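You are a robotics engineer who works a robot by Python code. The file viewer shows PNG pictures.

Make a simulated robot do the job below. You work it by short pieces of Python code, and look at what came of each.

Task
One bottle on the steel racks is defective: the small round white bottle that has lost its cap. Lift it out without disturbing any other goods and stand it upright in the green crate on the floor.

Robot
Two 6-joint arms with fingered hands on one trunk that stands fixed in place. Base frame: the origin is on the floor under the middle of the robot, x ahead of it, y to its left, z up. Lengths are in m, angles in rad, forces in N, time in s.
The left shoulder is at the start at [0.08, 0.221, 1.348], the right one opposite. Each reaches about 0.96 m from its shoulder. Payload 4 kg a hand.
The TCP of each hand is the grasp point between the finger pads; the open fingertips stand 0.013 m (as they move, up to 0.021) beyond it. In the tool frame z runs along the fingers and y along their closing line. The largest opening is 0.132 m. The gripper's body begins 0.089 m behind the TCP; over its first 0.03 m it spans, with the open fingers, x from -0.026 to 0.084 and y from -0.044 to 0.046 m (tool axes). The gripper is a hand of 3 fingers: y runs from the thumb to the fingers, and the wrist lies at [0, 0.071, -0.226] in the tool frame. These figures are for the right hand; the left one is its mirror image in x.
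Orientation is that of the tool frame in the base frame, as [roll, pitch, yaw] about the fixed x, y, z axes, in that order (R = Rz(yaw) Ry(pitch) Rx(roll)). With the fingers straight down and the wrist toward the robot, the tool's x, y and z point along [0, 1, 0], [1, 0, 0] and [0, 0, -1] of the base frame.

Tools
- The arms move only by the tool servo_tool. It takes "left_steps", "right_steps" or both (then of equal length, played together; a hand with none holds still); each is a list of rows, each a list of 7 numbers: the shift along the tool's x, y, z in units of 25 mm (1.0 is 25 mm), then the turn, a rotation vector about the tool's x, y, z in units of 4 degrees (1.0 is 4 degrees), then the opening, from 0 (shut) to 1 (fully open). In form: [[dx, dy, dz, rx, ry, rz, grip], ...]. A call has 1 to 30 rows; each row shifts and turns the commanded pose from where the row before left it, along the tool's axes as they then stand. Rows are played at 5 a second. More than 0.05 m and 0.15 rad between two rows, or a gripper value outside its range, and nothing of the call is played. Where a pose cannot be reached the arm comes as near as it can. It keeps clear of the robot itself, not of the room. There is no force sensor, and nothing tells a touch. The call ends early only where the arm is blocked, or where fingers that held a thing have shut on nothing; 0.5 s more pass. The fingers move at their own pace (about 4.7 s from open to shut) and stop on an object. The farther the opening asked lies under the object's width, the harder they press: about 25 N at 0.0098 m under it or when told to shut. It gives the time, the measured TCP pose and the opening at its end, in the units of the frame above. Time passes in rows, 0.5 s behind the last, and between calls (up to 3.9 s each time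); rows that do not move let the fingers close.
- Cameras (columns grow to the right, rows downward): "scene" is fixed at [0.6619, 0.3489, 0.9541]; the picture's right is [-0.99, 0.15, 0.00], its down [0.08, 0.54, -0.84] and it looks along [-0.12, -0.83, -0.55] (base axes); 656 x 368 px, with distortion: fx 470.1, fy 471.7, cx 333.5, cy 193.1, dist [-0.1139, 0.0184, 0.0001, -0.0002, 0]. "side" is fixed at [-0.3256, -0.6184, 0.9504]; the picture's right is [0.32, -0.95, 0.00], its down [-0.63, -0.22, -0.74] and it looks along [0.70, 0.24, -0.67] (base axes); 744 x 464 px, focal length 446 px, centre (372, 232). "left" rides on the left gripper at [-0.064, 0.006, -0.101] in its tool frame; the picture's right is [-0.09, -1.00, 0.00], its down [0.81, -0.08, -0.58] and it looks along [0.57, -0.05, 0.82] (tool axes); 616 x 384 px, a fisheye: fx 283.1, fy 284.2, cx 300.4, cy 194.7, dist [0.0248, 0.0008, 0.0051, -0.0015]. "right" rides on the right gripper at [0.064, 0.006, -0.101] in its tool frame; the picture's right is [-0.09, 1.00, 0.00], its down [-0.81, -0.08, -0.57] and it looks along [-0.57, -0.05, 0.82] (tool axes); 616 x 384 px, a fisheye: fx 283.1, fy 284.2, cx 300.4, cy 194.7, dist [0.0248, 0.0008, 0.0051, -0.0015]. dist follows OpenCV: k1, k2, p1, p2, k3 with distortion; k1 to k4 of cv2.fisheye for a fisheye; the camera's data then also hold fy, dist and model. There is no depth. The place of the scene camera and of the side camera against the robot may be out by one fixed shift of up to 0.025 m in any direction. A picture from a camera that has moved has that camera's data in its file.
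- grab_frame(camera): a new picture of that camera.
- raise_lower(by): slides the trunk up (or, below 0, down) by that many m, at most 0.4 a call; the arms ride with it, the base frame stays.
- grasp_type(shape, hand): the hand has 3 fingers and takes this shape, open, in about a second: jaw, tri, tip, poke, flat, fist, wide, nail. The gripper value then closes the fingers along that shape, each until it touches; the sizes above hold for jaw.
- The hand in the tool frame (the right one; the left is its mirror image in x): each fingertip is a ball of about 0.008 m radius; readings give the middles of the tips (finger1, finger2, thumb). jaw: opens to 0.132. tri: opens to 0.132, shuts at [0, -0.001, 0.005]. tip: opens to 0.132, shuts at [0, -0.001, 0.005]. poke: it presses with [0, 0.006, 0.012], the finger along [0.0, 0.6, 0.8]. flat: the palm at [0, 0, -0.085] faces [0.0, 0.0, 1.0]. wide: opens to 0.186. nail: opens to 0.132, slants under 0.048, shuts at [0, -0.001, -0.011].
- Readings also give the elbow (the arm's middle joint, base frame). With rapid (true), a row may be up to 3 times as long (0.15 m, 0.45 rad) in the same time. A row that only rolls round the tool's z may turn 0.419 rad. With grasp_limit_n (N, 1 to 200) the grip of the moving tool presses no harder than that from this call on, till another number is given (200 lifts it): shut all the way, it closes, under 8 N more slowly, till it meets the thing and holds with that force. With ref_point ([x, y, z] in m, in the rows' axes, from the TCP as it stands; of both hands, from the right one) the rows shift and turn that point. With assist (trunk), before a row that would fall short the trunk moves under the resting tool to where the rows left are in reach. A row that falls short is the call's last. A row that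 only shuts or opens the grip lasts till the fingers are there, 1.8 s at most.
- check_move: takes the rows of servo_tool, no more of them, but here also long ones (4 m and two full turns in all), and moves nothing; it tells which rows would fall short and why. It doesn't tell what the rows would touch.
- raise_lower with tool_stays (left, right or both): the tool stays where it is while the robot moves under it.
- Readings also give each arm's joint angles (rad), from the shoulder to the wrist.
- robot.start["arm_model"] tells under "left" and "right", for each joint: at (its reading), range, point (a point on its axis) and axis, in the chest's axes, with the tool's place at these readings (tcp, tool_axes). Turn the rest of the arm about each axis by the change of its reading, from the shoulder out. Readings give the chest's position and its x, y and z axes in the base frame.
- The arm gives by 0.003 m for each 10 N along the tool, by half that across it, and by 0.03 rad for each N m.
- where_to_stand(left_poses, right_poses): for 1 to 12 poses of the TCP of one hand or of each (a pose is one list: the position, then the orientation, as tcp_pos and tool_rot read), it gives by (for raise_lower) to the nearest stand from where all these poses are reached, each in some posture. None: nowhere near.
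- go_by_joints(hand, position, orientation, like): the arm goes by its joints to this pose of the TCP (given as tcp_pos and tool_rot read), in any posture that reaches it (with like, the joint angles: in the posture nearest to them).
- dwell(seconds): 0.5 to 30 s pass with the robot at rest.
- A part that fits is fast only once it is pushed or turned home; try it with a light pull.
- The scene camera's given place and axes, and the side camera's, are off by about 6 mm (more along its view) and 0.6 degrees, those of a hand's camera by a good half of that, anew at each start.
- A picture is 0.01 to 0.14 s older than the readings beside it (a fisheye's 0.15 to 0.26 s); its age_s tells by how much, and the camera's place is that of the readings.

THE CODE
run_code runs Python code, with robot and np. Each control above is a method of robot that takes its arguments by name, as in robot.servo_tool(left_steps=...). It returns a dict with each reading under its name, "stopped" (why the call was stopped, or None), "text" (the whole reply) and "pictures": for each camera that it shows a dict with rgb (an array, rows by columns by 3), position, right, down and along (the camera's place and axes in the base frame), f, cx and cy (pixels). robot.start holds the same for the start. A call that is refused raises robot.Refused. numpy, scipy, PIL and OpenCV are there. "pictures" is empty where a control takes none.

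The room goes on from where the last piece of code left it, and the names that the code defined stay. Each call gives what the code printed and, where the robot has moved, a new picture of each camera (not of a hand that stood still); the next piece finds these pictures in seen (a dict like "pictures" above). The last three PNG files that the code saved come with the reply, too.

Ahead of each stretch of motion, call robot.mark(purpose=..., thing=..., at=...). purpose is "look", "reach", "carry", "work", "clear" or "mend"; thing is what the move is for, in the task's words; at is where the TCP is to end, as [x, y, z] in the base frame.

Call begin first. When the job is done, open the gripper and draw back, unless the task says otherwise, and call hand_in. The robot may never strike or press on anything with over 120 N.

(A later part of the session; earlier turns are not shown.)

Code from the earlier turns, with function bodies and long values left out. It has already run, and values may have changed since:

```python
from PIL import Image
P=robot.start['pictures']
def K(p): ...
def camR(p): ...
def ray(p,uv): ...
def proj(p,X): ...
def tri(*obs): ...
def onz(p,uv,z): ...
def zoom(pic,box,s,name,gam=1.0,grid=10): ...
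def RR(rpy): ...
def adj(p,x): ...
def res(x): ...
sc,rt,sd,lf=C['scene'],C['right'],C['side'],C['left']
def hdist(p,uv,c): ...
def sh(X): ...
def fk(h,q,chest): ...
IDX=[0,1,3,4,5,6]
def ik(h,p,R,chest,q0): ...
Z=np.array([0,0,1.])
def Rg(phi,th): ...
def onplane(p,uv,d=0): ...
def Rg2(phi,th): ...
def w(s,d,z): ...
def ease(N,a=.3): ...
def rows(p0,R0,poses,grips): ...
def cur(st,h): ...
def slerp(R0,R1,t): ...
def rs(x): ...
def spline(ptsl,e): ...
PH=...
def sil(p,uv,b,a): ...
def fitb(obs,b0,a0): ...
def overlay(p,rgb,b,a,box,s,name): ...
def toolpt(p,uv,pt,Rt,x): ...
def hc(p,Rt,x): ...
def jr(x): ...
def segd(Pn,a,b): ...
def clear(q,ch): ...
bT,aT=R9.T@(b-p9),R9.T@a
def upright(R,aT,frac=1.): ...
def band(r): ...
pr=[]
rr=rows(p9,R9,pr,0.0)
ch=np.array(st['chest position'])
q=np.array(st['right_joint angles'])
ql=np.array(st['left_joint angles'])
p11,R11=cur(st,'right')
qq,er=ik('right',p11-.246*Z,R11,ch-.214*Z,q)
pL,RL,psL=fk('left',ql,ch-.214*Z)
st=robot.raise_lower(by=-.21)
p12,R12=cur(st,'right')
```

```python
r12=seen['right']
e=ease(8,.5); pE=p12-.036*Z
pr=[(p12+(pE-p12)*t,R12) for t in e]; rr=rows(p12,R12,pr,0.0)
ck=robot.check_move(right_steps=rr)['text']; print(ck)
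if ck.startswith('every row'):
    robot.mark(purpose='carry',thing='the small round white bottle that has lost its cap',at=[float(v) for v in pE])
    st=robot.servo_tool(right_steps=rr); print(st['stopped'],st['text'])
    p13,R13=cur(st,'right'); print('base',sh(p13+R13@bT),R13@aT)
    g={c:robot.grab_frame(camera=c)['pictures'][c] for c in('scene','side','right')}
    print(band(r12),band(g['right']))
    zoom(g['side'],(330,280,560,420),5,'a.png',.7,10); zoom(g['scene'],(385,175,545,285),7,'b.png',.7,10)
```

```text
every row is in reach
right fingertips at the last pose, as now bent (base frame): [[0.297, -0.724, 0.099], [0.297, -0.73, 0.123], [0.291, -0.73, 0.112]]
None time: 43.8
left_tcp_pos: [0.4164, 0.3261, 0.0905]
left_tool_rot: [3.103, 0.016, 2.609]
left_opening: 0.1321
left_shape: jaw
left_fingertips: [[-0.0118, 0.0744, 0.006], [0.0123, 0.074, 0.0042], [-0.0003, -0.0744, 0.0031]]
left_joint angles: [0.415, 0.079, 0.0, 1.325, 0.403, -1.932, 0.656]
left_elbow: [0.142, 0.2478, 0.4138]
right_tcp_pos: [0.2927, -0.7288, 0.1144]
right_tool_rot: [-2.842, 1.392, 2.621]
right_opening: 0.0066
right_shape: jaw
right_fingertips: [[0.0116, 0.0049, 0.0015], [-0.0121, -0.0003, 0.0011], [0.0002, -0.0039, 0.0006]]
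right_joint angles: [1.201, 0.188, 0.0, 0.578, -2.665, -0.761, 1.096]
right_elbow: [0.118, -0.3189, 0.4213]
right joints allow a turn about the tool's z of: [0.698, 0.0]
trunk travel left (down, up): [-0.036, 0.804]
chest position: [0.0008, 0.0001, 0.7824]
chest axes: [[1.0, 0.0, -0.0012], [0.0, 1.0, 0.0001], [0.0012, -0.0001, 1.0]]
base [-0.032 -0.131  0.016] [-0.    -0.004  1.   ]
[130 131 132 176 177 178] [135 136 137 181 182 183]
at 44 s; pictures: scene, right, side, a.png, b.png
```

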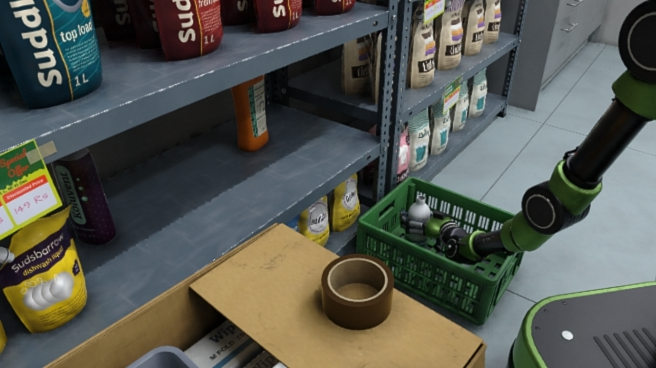

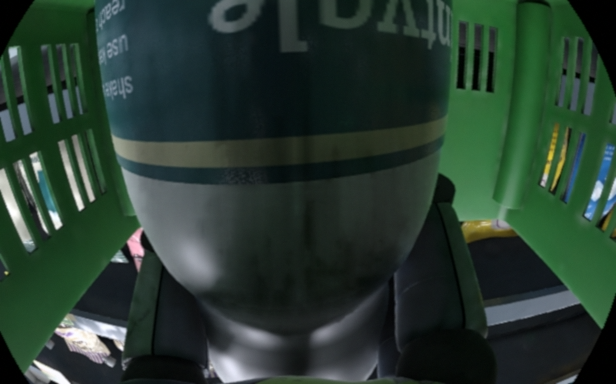

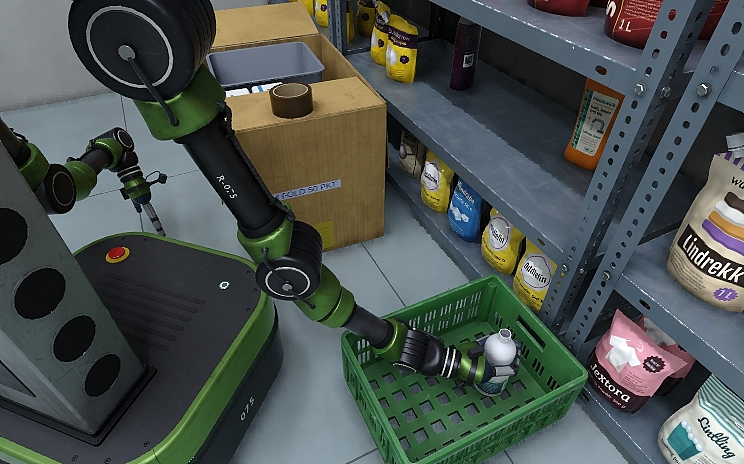

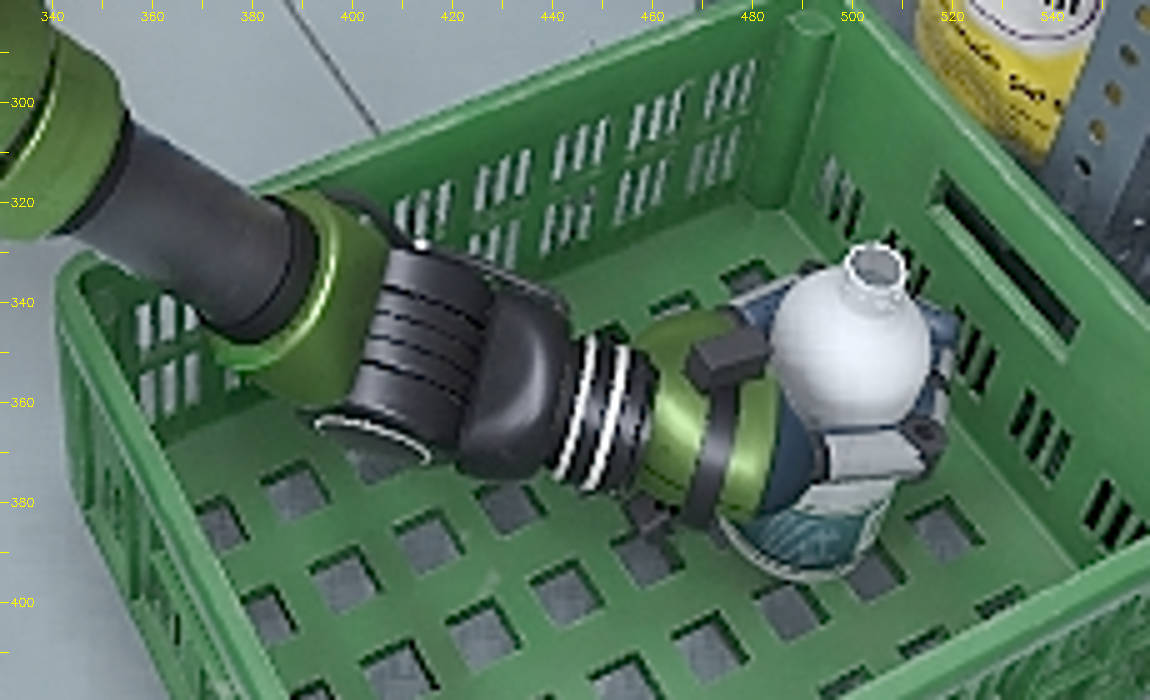

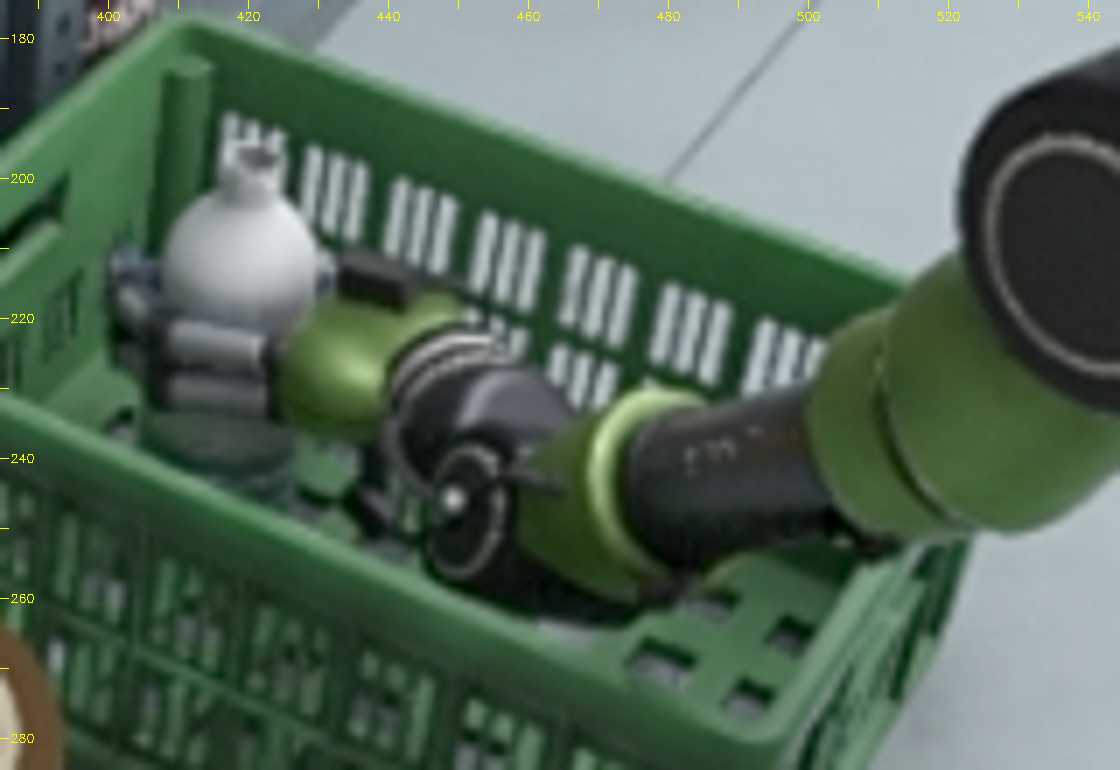

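```python
robot.mark(purpose='clear',thing='the small round white bottle that has lost its cap',at=[float(v) for v in p13])
st=robot.servo_tool(right_steps=[[0,0,0,0,0,0,.36],[0,0,0,0,0,0,.72]]); print(st['stopped'],st['text'])
```

```text
None time: 46.7
left_tcp_pos: [0.4165, 0.3261, 0.0907]
left_tool_rot: [3.103, 0.016, 2.609]
left_opening: 0.1321
left_shape: jaw
left_fingertips: [[-0.0118, 0.0744, 0.006], [0.0123, 0.074, 0.0042], [-0.0003, -0.0744, 0.0031]]
left_joint angles: [0.415, 0.079, 0.0, 1.326, 0.403, -1.932, 0.656]
left_elbow: [0.1417, 0.2485, 0.4112]
right_tcp_pos: [0.2942, -0.7284, 0.1113]
right_tool_rot: [-2.815, 1.398, 2.646]
right_opening: 0.0945
right_shape: jaw
right_fingertips: [[0.0117, 0.0552, 0.0051], [-0.0125, 0.0555, 0.0048], [0.0001, -0.0559, 0.0046]]
right_joint angles: [1.199, 0.218, 0.0, 0.506, -2.683, -0.806, 1.126]
right_elbow: [0.124, -0.3305, 0.4292]
right joints allow a turn about the tool's z of: [0.698, 0.0]
trunk travel left (down, up): [-0.036, 0.804]
chest position: [0.001, -0.0003, 0.7823]
chest axes: [[1.0, 0.0, -0.0014], [0.0, 1.0, 0.0006], [0.0014, -0.0006, 1.0]]
at 47 s; pictures: scene, right, side
```

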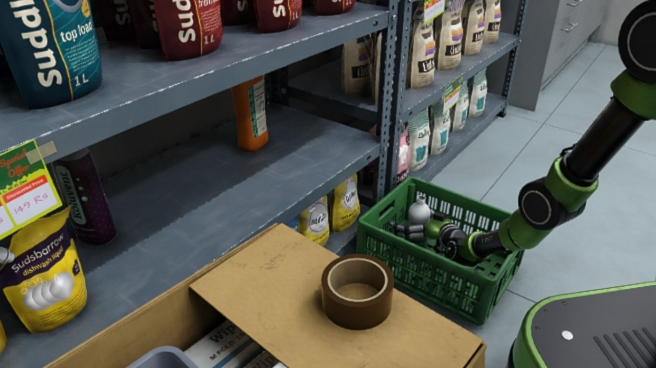

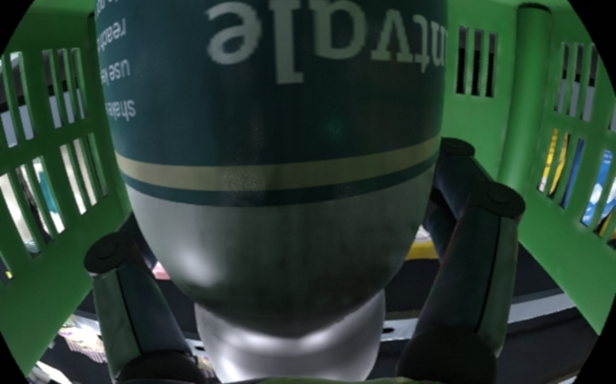

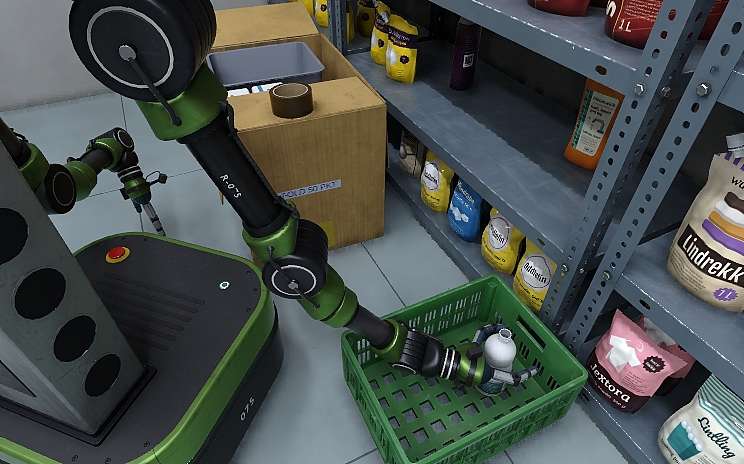

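```python
p14,R14=cur(st,'right'); ch=np.array(st['chest position']); q=np.array(st['right_joint angles'])
zh=R14[:,2].copy(); zh[2]=0; zh/=np.linalg.norm(zh); bf=p13+R13@bT
e=ease(16,.5)
A=spline([p14,p14-.016*zh+.012*Z,p14-.032*zh+.05*Z,p14-.045*zh+.12*Z,p14-.055*zh+.21*Z],e)
RE=Rg2(4,20); pr=[(p,slerp(R14,RE,t)) for p,t in zip(A,e)]
def bd(X): 
    h=X[2]-.015; hh=np.linspace(0,.188,95); return np.hypot(np.linalg.norm(X[:2]-bf[:2])-np.interp(hh,PH[:,0],PH[:,1]),h-hh).min()
for p,R in [(p14,R14)]+pr:
    q,er=ik('right',p,R,ch,q)
    fg=min(bd(p+R@np.array([x,k*(.028+.028*t),-.09+.044*t])) for x,k in[(0,-1),(.012,1),(-.012,1)] for t in np.linspace(0,1,6))-.0105
    print(sh(p),q[IDX],round(er,3),'crate',clear(q,ch).min().round(3),'finger',round(fg,3),'palm',round(bd(p+R@[0,0,-.085]),3),'cam',round(bd(p+R@[.07,0,-.089]),3))
rr=rows(p14,R14,pr,.72); print(robot.check_move(right_steps=rr)['text'])
```

```text
[-0.032 -0.076  0.111] [ 1.201  0.22   0.505 -2.683 -0.805  1.122] 0.0 crate 0.018 finger -0.002 palm 0.002 cam 0.008
[-0.032 -0.078  0.112] [ 1.203  0.2    0.544 -2.676 -0.786  1.11 ] 0.0 crate 0.018 finger -0.001 palm 0.001 cam 0.01
[-0.031 -0.084  0.116] [ 1.209  0.152  0.639 -2.658 -0.738  1.08 ] 0.0 crate 0.017 finger 0.001 palm 0.005 cam 0.016
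[-0.031 -0.091  0.122] [ 1.217  0.089  0.763 -2.63  -0.674  1.036] 0.0 crate 0.011 finger 0.005 palm 0.012 cam 0.024
[-0.03  -0.099  0.133] [ 1.226  0.023  0.902 -2.583 -0.598  0.969] 0.0 crate 0.009 finger 0.009 palm 0.019 cam 0.032
[-0.03  -0.105  0.149] [ 1.232 -0.041  1.049 -2.502 -0.516  0.869] 0.0 crate 0.016 finger 0.015 palm 0.03 cam 0.04
[-0.03  -0.11   0.169] [ 1.237 -0.096  1.191 -2.377 -0.436  0.726] 0.0 crate 0.029 finger 0.025 palm 0.043 cam 0.05
[-0.03  -0.114  0.19 ] [ 1.241 -0.144  1.322 -2.201 -0.369  0.532] 0.0 crate 0.045 finger 0.036 palm 0.054 cam 0.054
[-0.029 -0.118  0.211] [ 1.244 -0.183  1.442 -1.962 -0.32   0.276] 0.0 crate 0.057 finger 0.043 palm 0.064 cam 0.061
[-0.029 -0.121  0.232] [ 1.246 -0.215  1.55  -1.674 -0.297 -0.029] 0.0 crate 0.07 finger 0.054 palm 0.079 cam 0.073
[-0.029 -0.124  0.253] [ 1.248 -0.239  1.645 -1.384 -0.302 -0.334] 0.0 crate 0.084 finger 0.068 palm 0.097 cam 0.087
[-0.029 -0.126  0.272] [ 1.249 -0.256  1.728 -1.146 -0.328 -0.587] 0.0 crate 0.1 finger 0.083 palm 0.114 cam 0.094
[-0.029 -0.128  0.289] [ 1.249 -0.267  1.797 -0.975 -0.365 -0.77 ] 0.0 crate 0.114 finger 0.097 palm 0.13 cam 0.103
[-0.029 -0.129  0.302] [ 1.25  -0.274  1.851 -0.862 -0.401 -0.894] 0.0 crate 0.126 finger 0.11 palm 0.144 cam 0.112
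[-0.029 -0.13   0.313] [ 1.25  -0.277  1.89  -0.791 -0.432 -0.973] 0.0 crate 0.135 finger 0.12 palm 0.154 cam 0.12
[-0.029 -0.131  0.319] [ 1.25  -0.279  1.913 -0.752 -0.452 -1.017] 0.0 crate 0.141 finger 0.126 palm 0.16 cam 0.125
[-0.029 -0.131  0.321] [ 1.25  -0.279  1.921 -0.74  -0.459 -1.031] 0.0 crate 0.143 finger 0.128 palm 0.162 cam 0.127
every row is in reach
right fingertips at the last pose, as now bent (base frame): [[0.298, -0.651, 0.309], [0.304, -0.658, 0.331], [0.218, -0.728, 0.32]]
at 47 s; pictures: scene, side
```

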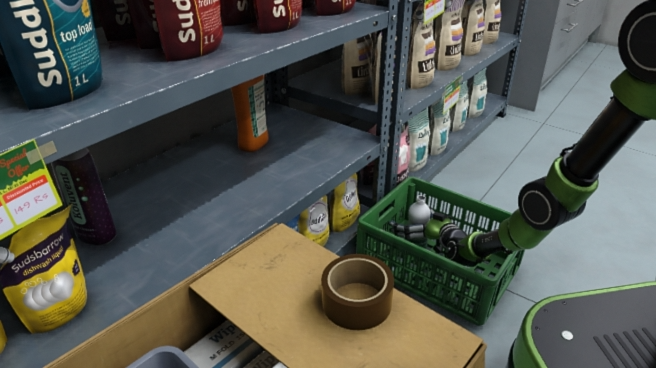

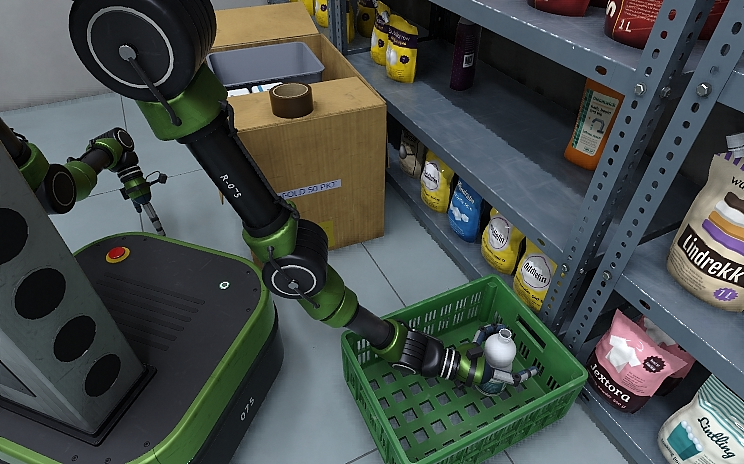

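```python
e=ease(8,.5)
A=spline([p14,p14-.015*zh+.012*Z,p14-.028*zh+.042*Z],e); RE=slerp(R14,Rg2(4,20),.45)
pr=[(p,slerp(R14,RE,t)) for p,t in zip(A,e)]
q=np.array(st['right_joint angles']); cl=[]
for p,R in pr: q,er=ik('right',p,R,ch,q); cl.append(clear(q,ch).min())
print(np.round(cl,3))
assert min(cl)>.008
robot.mark(purpose='clear',thing='the small round white bottle that has lost its cap',at=[float(v) for v in A[-1]+.22*Z])
st=robot.servo_tool(right_steps=rows(p14,R14,pr,.72)); print(st['stopped'],st['right_tcp_pos'])
if st['stopped'] is None:
    st=robot.raise_lower(by=.22); print(st['text'])
    g={c:robot.grab_frame(camera=c)['pictures'][c] for c in('scene','side')}
    overlay(sd,g['side']['rgb'],np.r_[bf[:2],.015],Z,(440,310,560,420),7,'a.png')
    for c,nm in(('scene','b.png'),('side','c.png')): Image.fromarray(np.vstack([P[c]['rgb'],g[c]['rgb']])).save(nm)
```

```text
[0.018 0.018 0.013 0.012 0.016 0.021 0.025 0.027]
None [0.2753, -0.7061, 0.1541]
time: 51.9
left_tcp_pos: [0.4161, 0.3257, 0.3096]
left_tool_rot: [3.103, 0.016, 2.609]
left_opening: 0.1321
left_shape: jaw
left_fingertips: [[-0.0118, 0.0744, 0.006], [0.0123, 0.074, 0.0042], [-0.0003, -0.0744, 0.0031]]
left_joint angles: [0.415, 0.077, 0.0, 1.325, 0.403, -1.93, 0.654]
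left_elbow: [0.1412, 0.2465, 0.6318]
right_tcp_pos: [0.2745, -0.7065, 0.3733]
right_tool_rot: [-3.03, 1.322, 2.428]
right_opening: 0.0945
right_shape: jaw
right_fingertips: [[0.0117, 0.0552, 0.0051], [-0.0125, 0.0555, 0.0048], [0.0001, -0.0559, 0.0046]]
right_joint angles: [1.229, -0.068, 0.0, 1.134, -2.358, -0.442, 0.71]
right_elbow: [0.0833, -0.2353, 0.6245]
trunk travel left (down, up): [-0.256, 0.584]
chest position: [0.0006, 0.0002, 1.0035]
chest axes: [[1.0, 0.0, -0.0013], [0.0, 1.0, 0.0003], [0.0013, -0.0003, 1.0]]
at 52 s; pictures: scene, right, left, side, a.png, b.png, c.png
```

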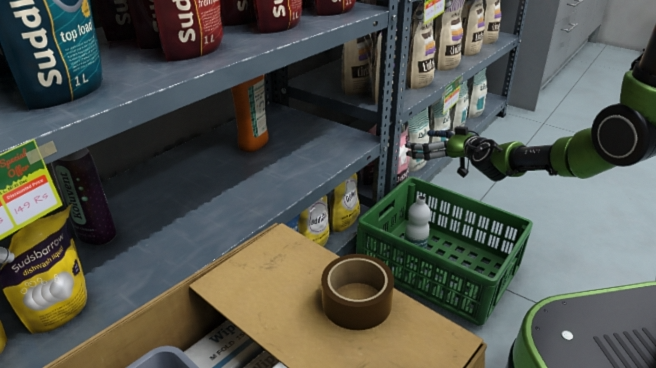

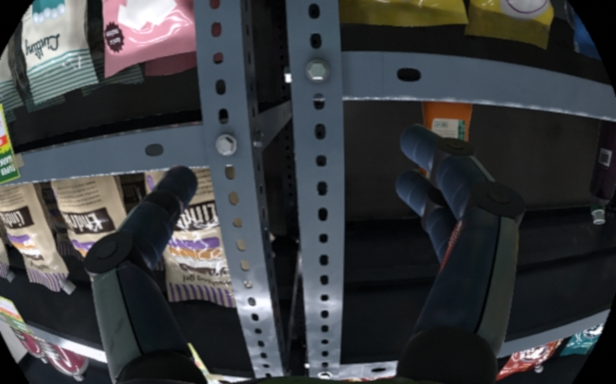

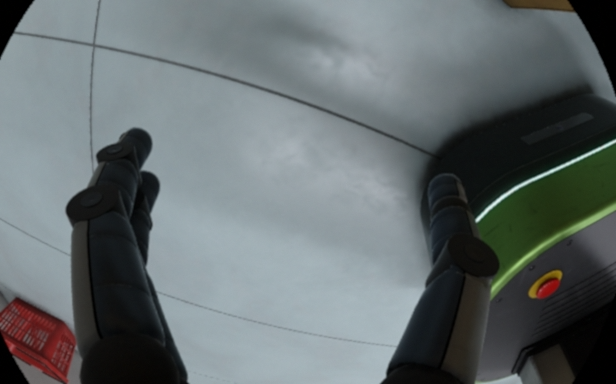

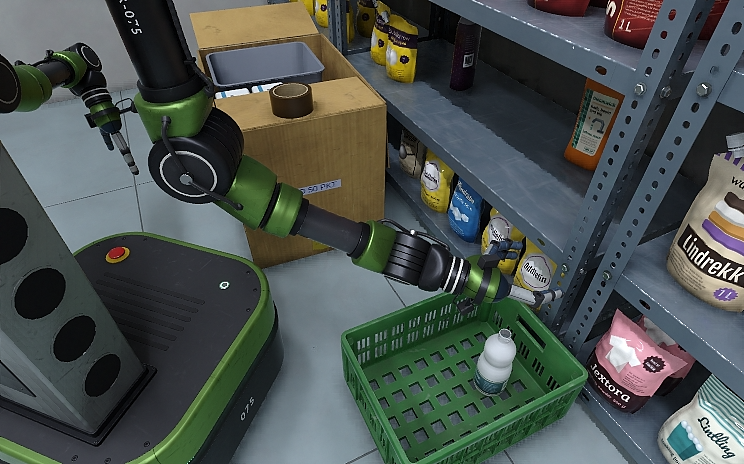

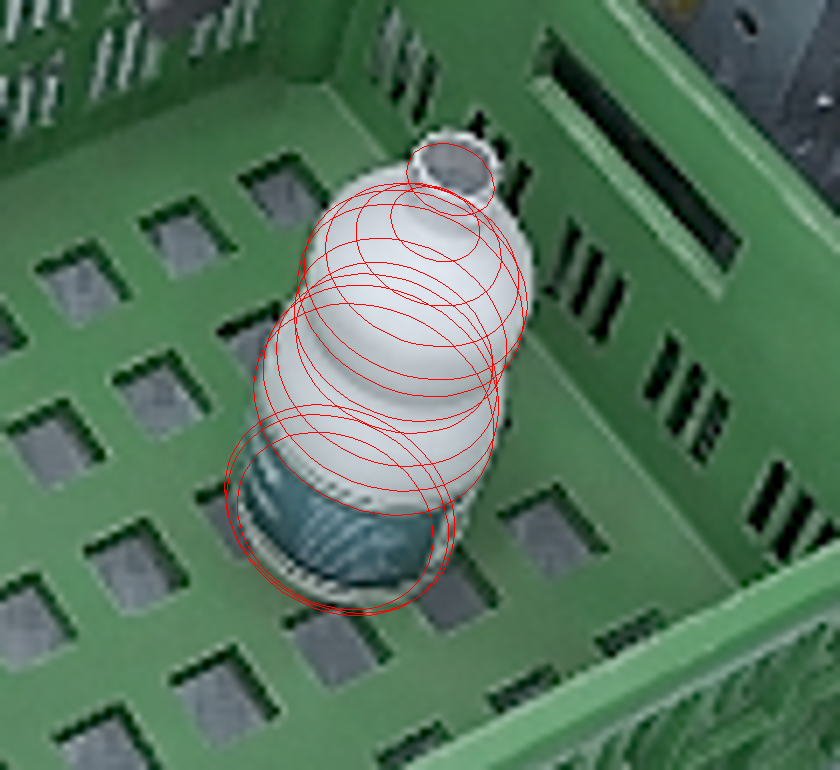

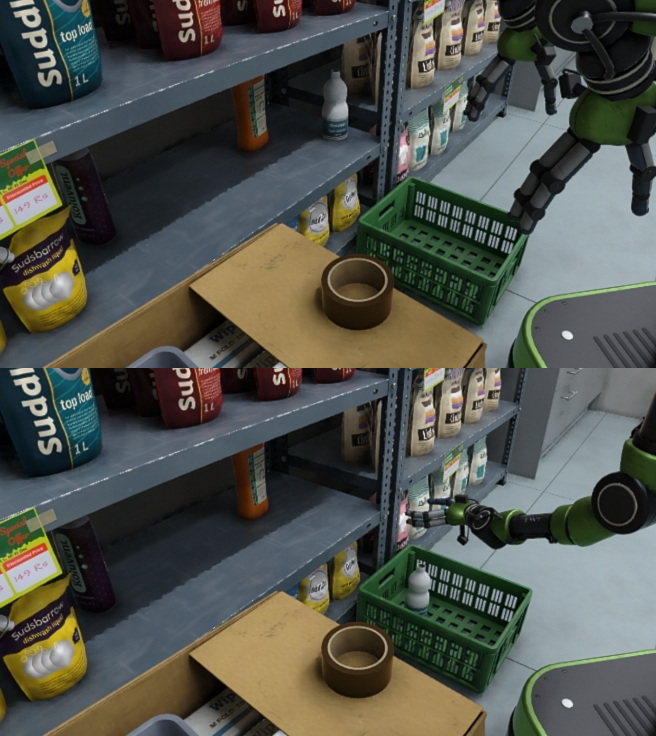

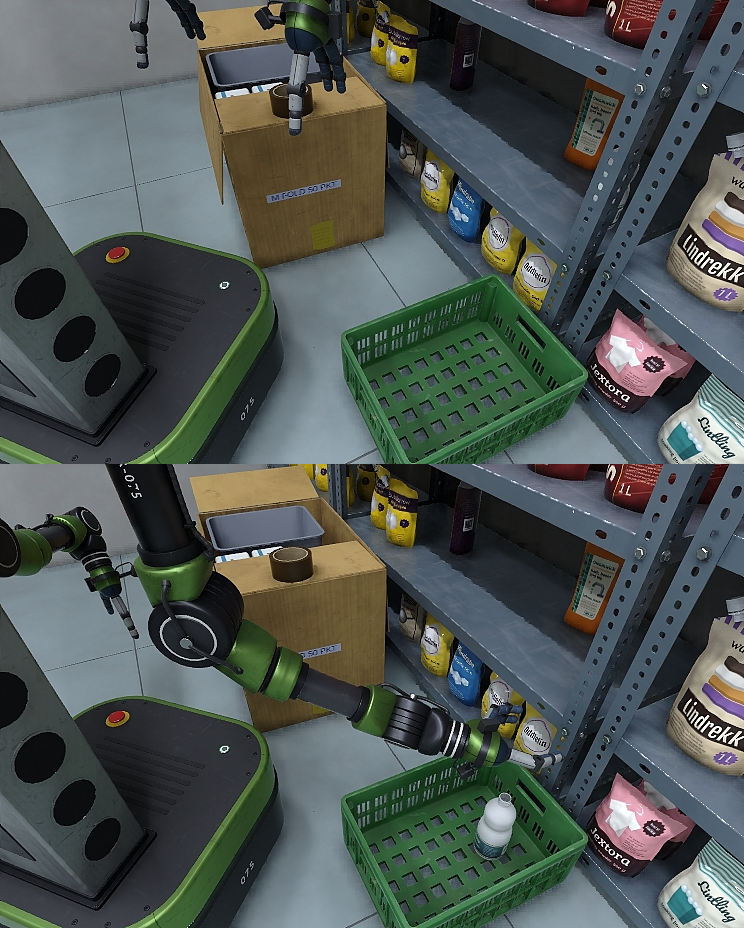

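Request:
hand_in()

```text
Handed in.
```

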